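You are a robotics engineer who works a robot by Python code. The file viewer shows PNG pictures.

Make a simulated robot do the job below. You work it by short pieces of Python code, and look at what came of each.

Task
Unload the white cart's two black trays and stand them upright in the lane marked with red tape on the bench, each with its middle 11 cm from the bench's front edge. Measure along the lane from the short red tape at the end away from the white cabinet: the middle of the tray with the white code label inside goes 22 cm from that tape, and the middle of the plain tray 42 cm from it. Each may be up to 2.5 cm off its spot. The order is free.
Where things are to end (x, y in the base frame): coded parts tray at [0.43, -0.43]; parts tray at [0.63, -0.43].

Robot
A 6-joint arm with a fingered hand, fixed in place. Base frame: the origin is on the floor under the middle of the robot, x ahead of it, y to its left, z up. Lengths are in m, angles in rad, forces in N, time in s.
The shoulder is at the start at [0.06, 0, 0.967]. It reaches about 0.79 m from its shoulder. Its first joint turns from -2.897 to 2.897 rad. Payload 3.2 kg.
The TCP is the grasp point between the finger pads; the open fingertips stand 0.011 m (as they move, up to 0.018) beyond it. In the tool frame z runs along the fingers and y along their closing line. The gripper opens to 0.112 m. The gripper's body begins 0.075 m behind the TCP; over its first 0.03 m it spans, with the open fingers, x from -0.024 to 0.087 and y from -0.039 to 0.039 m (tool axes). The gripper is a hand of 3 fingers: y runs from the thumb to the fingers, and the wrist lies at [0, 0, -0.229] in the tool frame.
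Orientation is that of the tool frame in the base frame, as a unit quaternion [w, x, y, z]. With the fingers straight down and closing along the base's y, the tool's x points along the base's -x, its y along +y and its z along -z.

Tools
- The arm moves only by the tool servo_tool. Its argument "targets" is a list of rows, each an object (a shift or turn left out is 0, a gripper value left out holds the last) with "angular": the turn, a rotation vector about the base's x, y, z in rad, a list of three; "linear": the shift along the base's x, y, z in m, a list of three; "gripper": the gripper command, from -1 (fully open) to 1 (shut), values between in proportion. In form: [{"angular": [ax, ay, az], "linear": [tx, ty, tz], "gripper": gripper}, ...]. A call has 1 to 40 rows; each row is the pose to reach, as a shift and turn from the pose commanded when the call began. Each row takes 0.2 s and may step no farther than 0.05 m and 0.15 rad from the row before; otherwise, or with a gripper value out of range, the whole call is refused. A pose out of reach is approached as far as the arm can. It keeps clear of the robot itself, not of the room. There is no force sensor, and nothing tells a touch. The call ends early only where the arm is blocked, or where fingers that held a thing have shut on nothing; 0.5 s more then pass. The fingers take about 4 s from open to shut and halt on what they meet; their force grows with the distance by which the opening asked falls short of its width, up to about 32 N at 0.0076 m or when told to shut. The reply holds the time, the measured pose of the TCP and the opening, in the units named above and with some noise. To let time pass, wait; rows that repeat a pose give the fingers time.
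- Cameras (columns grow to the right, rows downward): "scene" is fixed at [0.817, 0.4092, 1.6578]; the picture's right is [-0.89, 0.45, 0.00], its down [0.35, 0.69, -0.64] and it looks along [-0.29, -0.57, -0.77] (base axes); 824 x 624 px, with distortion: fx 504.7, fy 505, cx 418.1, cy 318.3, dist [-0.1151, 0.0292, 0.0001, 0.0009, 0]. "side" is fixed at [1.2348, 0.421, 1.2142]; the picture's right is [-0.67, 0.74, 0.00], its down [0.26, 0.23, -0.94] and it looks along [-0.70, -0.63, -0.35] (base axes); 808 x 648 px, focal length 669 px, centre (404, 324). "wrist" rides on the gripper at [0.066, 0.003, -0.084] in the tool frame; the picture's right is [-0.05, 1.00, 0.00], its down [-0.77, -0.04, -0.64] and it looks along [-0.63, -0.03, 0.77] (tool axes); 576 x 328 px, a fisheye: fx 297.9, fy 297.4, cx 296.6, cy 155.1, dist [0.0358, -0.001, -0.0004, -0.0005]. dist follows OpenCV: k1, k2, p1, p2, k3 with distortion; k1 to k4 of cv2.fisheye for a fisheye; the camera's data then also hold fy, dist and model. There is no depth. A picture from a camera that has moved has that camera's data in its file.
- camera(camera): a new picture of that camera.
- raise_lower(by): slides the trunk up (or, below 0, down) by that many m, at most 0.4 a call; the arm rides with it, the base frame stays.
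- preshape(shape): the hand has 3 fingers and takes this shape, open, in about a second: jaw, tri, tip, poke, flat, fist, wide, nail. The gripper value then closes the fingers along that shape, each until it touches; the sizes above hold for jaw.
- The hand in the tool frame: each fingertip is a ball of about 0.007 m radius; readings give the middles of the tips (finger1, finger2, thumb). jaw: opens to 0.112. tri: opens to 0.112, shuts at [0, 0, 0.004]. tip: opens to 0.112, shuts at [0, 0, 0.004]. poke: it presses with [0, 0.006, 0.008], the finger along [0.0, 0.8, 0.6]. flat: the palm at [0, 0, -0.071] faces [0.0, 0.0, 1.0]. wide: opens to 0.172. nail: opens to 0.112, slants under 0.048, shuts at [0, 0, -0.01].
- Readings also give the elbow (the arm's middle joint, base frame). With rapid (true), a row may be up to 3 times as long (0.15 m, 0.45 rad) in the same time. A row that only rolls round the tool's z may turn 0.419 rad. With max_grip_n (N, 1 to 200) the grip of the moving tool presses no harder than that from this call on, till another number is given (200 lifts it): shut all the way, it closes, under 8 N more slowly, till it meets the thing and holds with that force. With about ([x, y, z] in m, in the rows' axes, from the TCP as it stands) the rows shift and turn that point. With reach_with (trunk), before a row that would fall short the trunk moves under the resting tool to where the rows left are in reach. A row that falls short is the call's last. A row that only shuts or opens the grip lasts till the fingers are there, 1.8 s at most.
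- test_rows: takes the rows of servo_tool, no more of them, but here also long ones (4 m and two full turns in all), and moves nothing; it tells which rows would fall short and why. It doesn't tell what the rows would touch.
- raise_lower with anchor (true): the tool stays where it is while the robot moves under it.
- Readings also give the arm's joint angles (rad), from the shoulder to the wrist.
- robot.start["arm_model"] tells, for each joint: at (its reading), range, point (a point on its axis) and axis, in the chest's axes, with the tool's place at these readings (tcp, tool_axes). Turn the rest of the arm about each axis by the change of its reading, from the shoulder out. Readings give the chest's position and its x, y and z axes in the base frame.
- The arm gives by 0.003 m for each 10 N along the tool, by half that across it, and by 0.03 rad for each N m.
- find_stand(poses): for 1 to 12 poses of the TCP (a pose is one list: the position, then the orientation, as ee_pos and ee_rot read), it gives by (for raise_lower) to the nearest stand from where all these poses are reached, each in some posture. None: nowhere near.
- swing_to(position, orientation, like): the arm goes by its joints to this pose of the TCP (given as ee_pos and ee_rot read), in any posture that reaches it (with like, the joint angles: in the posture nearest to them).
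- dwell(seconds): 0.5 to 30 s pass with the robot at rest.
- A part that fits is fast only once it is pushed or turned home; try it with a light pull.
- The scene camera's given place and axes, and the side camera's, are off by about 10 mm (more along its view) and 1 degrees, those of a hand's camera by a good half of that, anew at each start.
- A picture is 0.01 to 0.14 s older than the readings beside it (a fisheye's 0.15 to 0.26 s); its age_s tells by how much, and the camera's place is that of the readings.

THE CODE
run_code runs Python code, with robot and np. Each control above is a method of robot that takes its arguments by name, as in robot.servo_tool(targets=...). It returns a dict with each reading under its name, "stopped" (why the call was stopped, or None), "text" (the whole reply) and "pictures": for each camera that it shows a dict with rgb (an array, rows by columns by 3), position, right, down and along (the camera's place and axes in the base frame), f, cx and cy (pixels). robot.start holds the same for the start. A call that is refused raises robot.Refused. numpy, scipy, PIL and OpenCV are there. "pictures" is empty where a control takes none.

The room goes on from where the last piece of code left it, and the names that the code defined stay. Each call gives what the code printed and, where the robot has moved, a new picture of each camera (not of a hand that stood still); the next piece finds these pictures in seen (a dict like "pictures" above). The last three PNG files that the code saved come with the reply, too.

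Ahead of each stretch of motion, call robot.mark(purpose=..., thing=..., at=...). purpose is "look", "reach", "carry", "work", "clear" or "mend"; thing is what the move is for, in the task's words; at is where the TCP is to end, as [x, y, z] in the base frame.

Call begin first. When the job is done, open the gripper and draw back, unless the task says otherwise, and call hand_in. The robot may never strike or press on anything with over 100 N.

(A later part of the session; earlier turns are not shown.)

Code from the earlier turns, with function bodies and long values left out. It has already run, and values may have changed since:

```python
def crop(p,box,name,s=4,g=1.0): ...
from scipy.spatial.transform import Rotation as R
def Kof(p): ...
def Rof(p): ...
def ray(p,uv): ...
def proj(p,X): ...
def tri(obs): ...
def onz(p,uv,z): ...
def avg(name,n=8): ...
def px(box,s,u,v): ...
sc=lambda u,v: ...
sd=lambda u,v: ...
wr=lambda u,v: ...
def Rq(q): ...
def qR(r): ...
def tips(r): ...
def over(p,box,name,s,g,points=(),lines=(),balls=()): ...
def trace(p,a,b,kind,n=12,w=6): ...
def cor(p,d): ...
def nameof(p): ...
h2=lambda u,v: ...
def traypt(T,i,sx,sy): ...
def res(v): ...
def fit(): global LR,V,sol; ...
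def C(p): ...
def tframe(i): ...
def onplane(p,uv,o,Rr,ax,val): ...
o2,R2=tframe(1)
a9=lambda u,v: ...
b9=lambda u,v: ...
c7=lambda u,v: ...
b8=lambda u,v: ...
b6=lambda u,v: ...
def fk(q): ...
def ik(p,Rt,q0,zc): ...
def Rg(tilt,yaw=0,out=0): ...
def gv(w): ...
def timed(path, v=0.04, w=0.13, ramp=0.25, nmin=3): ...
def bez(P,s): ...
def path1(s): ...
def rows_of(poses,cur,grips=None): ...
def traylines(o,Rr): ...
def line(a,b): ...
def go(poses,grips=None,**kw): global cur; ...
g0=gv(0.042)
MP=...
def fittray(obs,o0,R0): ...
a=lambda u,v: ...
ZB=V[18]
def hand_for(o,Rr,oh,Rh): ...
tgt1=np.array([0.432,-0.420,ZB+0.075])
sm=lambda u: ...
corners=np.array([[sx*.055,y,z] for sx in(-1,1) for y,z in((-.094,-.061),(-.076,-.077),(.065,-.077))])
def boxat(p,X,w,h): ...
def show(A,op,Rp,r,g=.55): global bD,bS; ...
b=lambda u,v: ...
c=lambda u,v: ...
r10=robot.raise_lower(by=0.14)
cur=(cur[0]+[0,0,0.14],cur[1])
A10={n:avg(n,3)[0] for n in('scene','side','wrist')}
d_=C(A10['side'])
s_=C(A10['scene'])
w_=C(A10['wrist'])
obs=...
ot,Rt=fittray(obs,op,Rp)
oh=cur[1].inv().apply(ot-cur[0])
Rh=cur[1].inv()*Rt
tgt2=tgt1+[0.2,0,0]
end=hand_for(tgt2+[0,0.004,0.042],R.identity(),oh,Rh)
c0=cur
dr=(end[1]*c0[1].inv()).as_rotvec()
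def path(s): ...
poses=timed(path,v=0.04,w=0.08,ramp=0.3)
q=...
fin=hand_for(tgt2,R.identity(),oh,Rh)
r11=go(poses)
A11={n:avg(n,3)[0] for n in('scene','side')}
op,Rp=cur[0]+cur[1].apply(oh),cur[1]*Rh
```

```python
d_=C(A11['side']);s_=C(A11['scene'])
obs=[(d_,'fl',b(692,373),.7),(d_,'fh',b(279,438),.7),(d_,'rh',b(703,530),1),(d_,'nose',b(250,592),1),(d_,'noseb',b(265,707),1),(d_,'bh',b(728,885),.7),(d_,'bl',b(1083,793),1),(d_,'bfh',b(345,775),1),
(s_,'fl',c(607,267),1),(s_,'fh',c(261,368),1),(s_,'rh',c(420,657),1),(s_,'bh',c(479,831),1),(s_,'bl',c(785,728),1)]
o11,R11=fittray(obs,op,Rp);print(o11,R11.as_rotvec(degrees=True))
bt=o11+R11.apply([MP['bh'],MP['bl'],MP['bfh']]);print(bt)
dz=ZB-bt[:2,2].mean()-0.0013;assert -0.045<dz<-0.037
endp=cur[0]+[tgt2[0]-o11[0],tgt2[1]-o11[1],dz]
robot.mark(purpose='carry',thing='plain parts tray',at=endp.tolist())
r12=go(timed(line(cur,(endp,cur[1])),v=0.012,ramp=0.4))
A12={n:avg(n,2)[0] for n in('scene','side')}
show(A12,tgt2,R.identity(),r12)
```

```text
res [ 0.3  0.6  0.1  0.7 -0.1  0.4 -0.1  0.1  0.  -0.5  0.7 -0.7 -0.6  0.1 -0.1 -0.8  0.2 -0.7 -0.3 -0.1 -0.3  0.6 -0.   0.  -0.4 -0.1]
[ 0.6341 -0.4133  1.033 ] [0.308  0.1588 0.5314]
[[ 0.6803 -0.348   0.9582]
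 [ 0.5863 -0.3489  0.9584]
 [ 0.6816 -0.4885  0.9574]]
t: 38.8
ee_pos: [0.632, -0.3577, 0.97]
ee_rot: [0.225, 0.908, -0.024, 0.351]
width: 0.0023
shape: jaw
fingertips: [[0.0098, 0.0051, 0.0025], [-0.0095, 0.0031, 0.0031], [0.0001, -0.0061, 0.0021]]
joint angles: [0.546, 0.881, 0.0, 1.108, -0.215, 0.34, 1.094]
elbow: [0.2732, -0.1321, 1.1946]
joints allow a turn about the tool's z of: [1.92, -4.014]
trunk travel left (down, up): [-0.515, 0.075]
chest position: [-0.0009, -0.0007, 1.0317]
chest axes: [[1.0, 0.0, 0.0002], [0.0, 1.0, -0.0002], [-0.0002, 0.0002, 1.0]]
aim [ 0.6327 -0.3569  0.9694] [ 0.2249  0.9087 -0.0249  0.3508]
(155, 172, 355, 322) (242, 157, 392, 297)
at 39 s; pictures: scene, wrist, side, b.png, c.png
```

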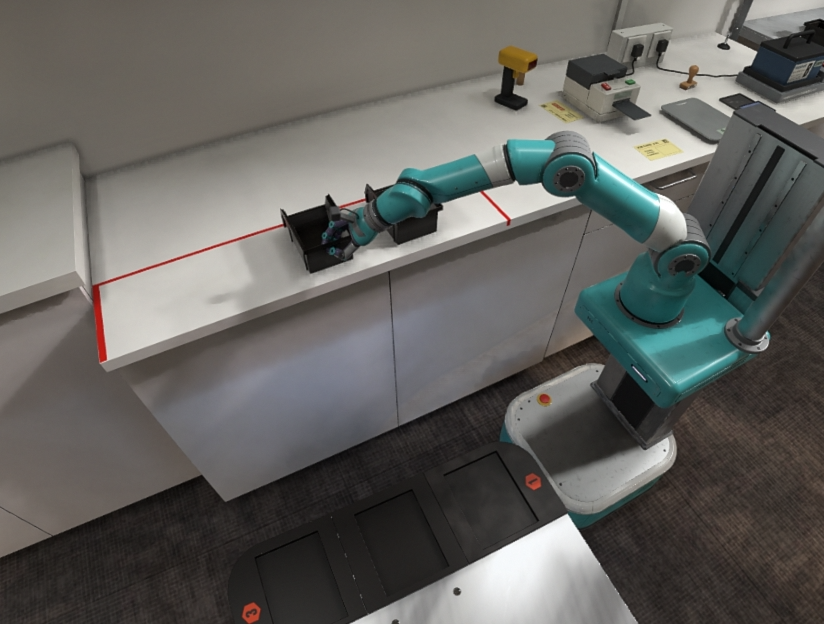

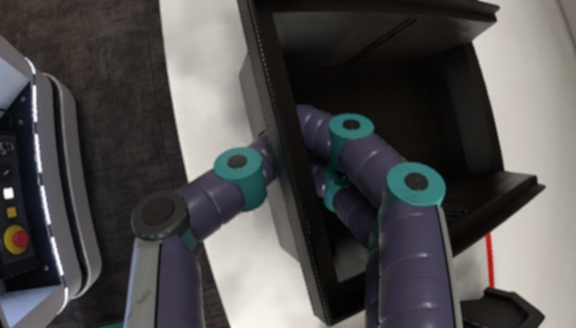

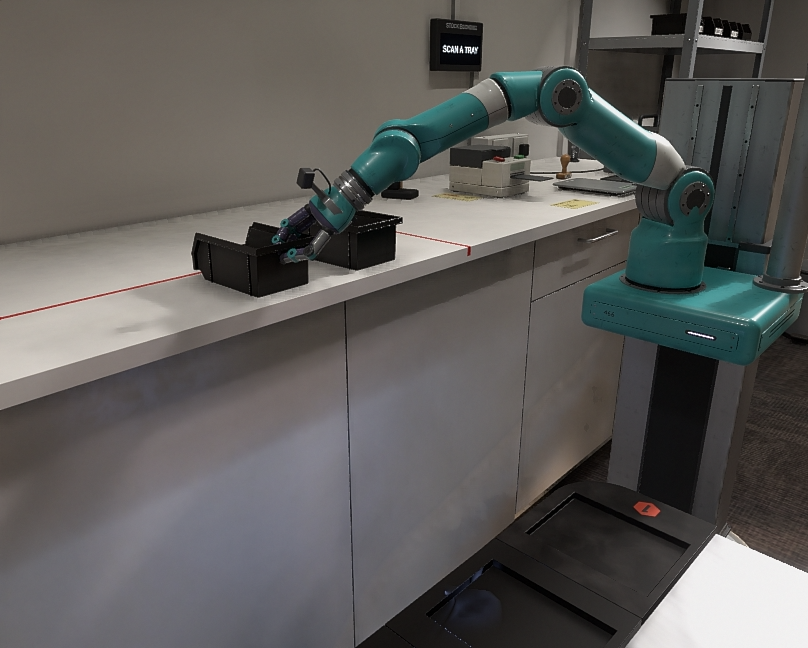

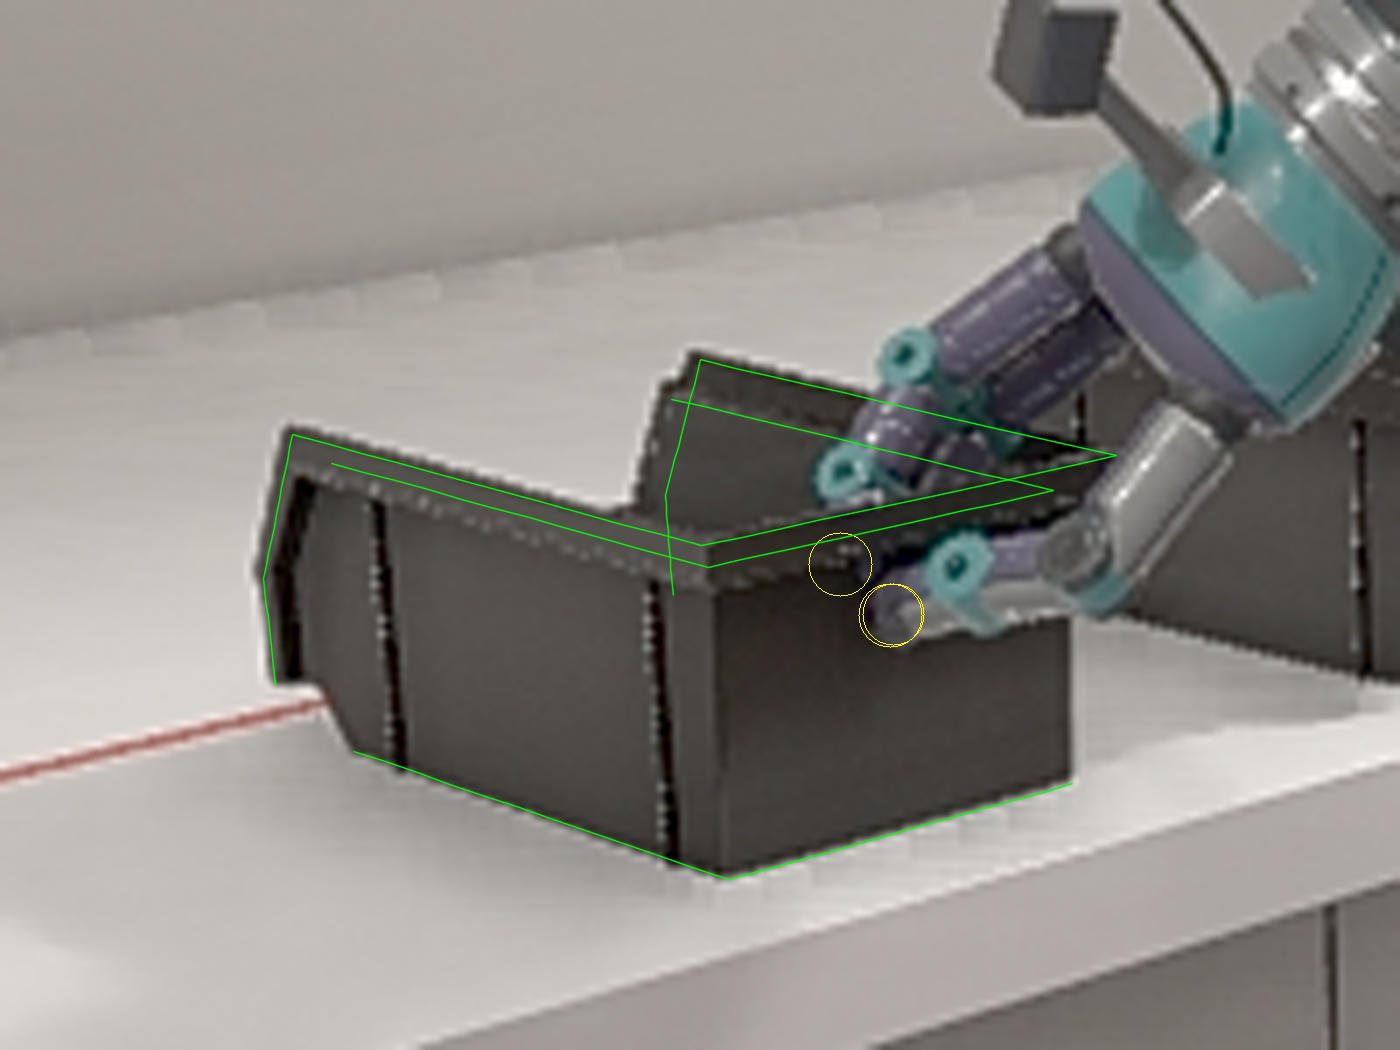

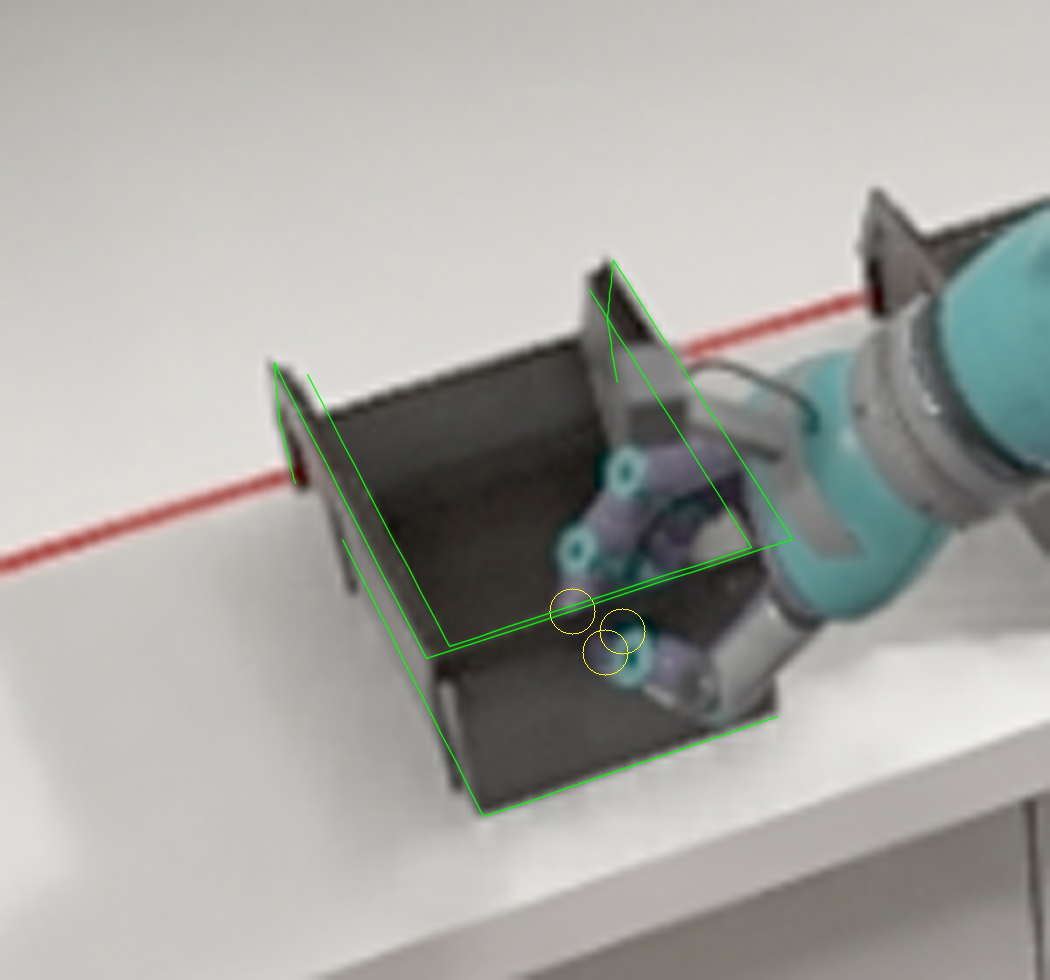

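```python
c0=cur;endp=np.array([0.585,-0.235,1.125])
path=lambda s:(bez([c0[0],c0[0]+[0,0.004,0.085],c0[0]+[0,0.015,0.14],endp],s),c0[1])
mv=timed(path,v=0.024,ramp=0.25);poses=[c0]+mv
gr=[g0]+list(np.linspace(g0,-1,len(mv)+1)[1:])
tr=robot.test_rows(targets=rows_of(poses,cur,gr))['text'];assert tr.startswith('every row'),tr
robot.mark(purpose='clear',thing='plain parts tray',at=endp.tolist())
r13=go(poses,gr)
A13={n:avg(n,3)[0] for n in('scene','side')}
Ls=traylines(tgt1,R.identity())+traylines(tgt2,R.identity())
bD=(175,180,425,320);bS=(265,155,465,295)
over(C(A13['side']),bD,'b.png',6,.55,lines=Ls)
over(C(A13['scene']),bS,'c.png',7,.55,lines=Ls)
for t in(tgt1,tgt2): print('from tape',round(t[0]-V[21],3),'from edge',round(V[19]-(t[1]-0.009),3))
```

```text
t: 43.1
ee_pos: [0.5852, -0.2361, 1.1238]
ee_rot: [0.225, 0.908, -0.025, 0.353]
width: 0.1116
shape: jaw
fingertips: [[0.0107, 0.0629, 0.0057], [-0.01, 0.0629, 0.0047], [-0.0002, -0.0621, 0.0026]]
joint angles: [0.351, 0.382, 0.0, 1.4, -0.522, 0.627, 1.344]
elbow: [0.1933, -0.0439, 1.2949]
joints allow a turn about the tool's z of: [1.571, -4.363]
trunk travel left (down, up): [-0.515, 0.075]
chest position: [-0.0007, -0.0008, 1.0316]
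chest axes: [[1.0, 0.0, 0.0], [0.0, 1.0, -0.0001], [0.0, 0.0001, 1.0]]
aim [ 0.585 -0.235  1.125] [ 0.2249  0.9087 -0.0249  0.3508]
from tape 0.217 from edge 0.113
from tape 0.417 from edge 0.113
at 43 s; pictures: scene, wrist, side, b.png, c.png
```

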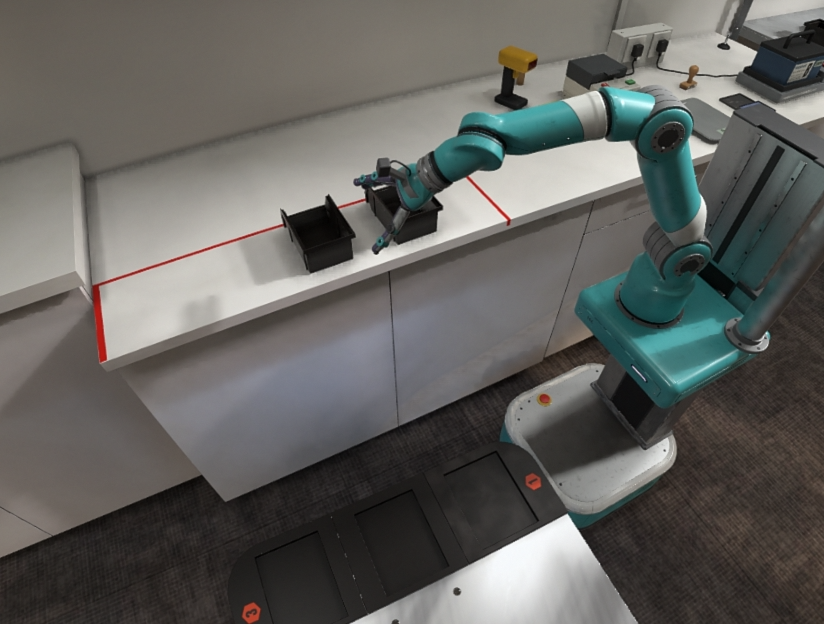

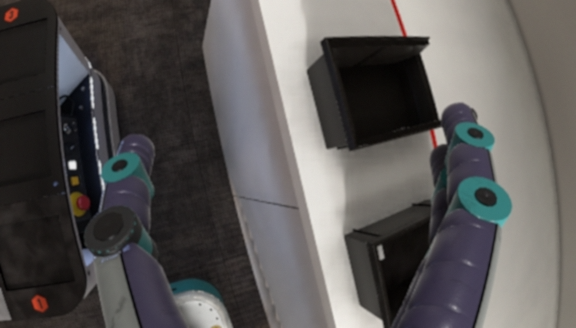

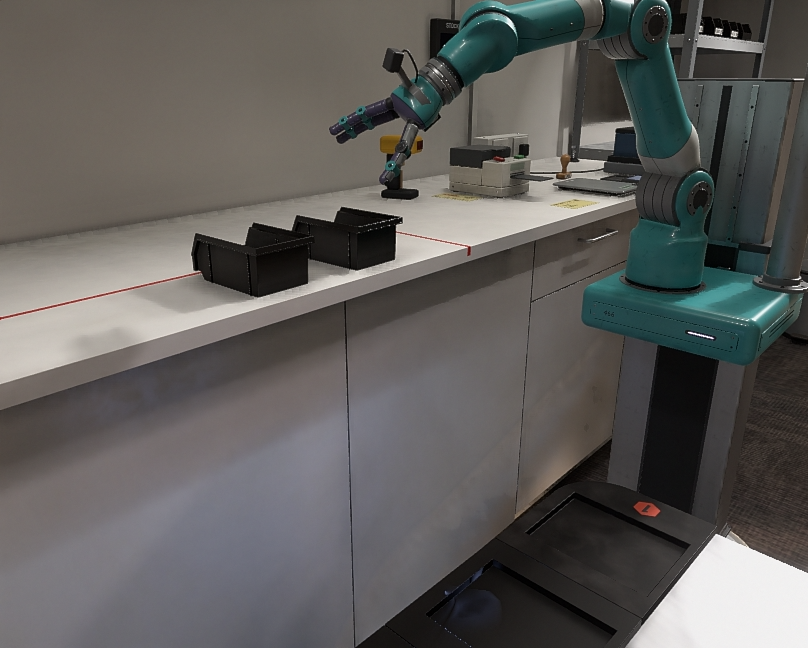

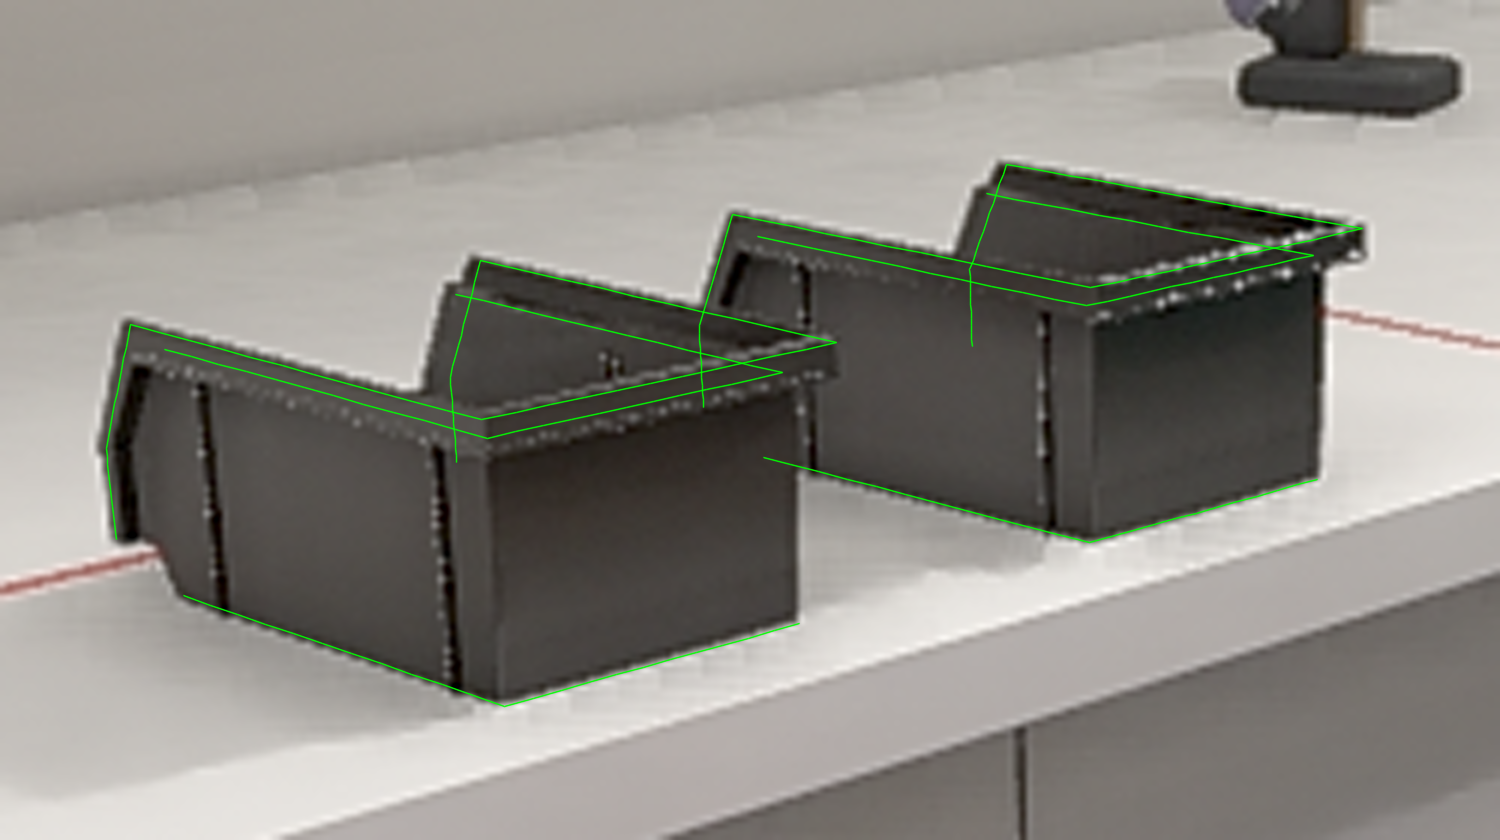

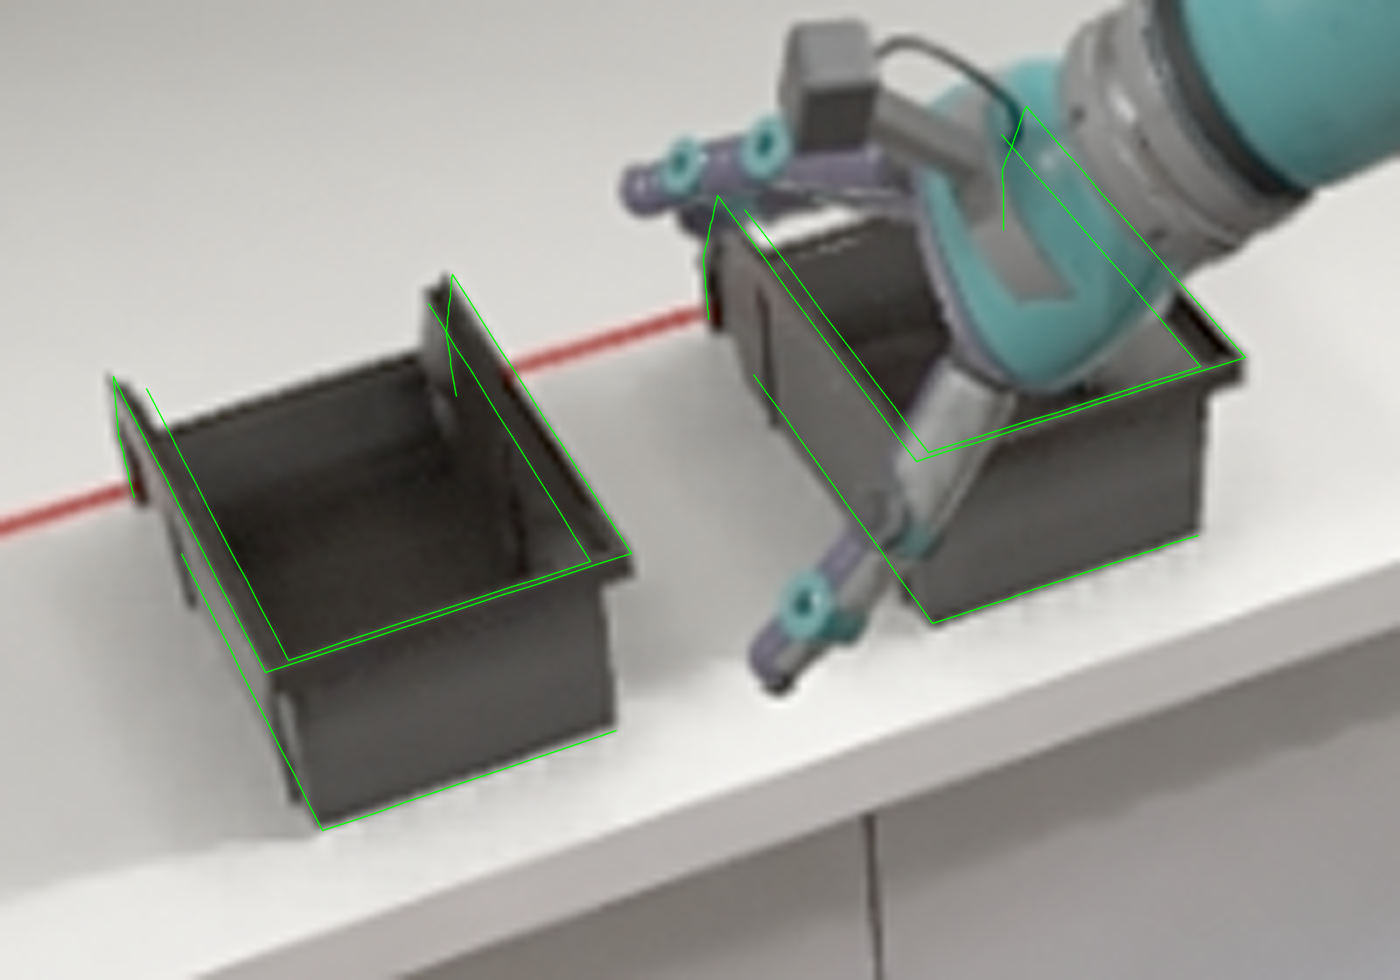

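Request:
hand_in()

```text
Handed in.
```

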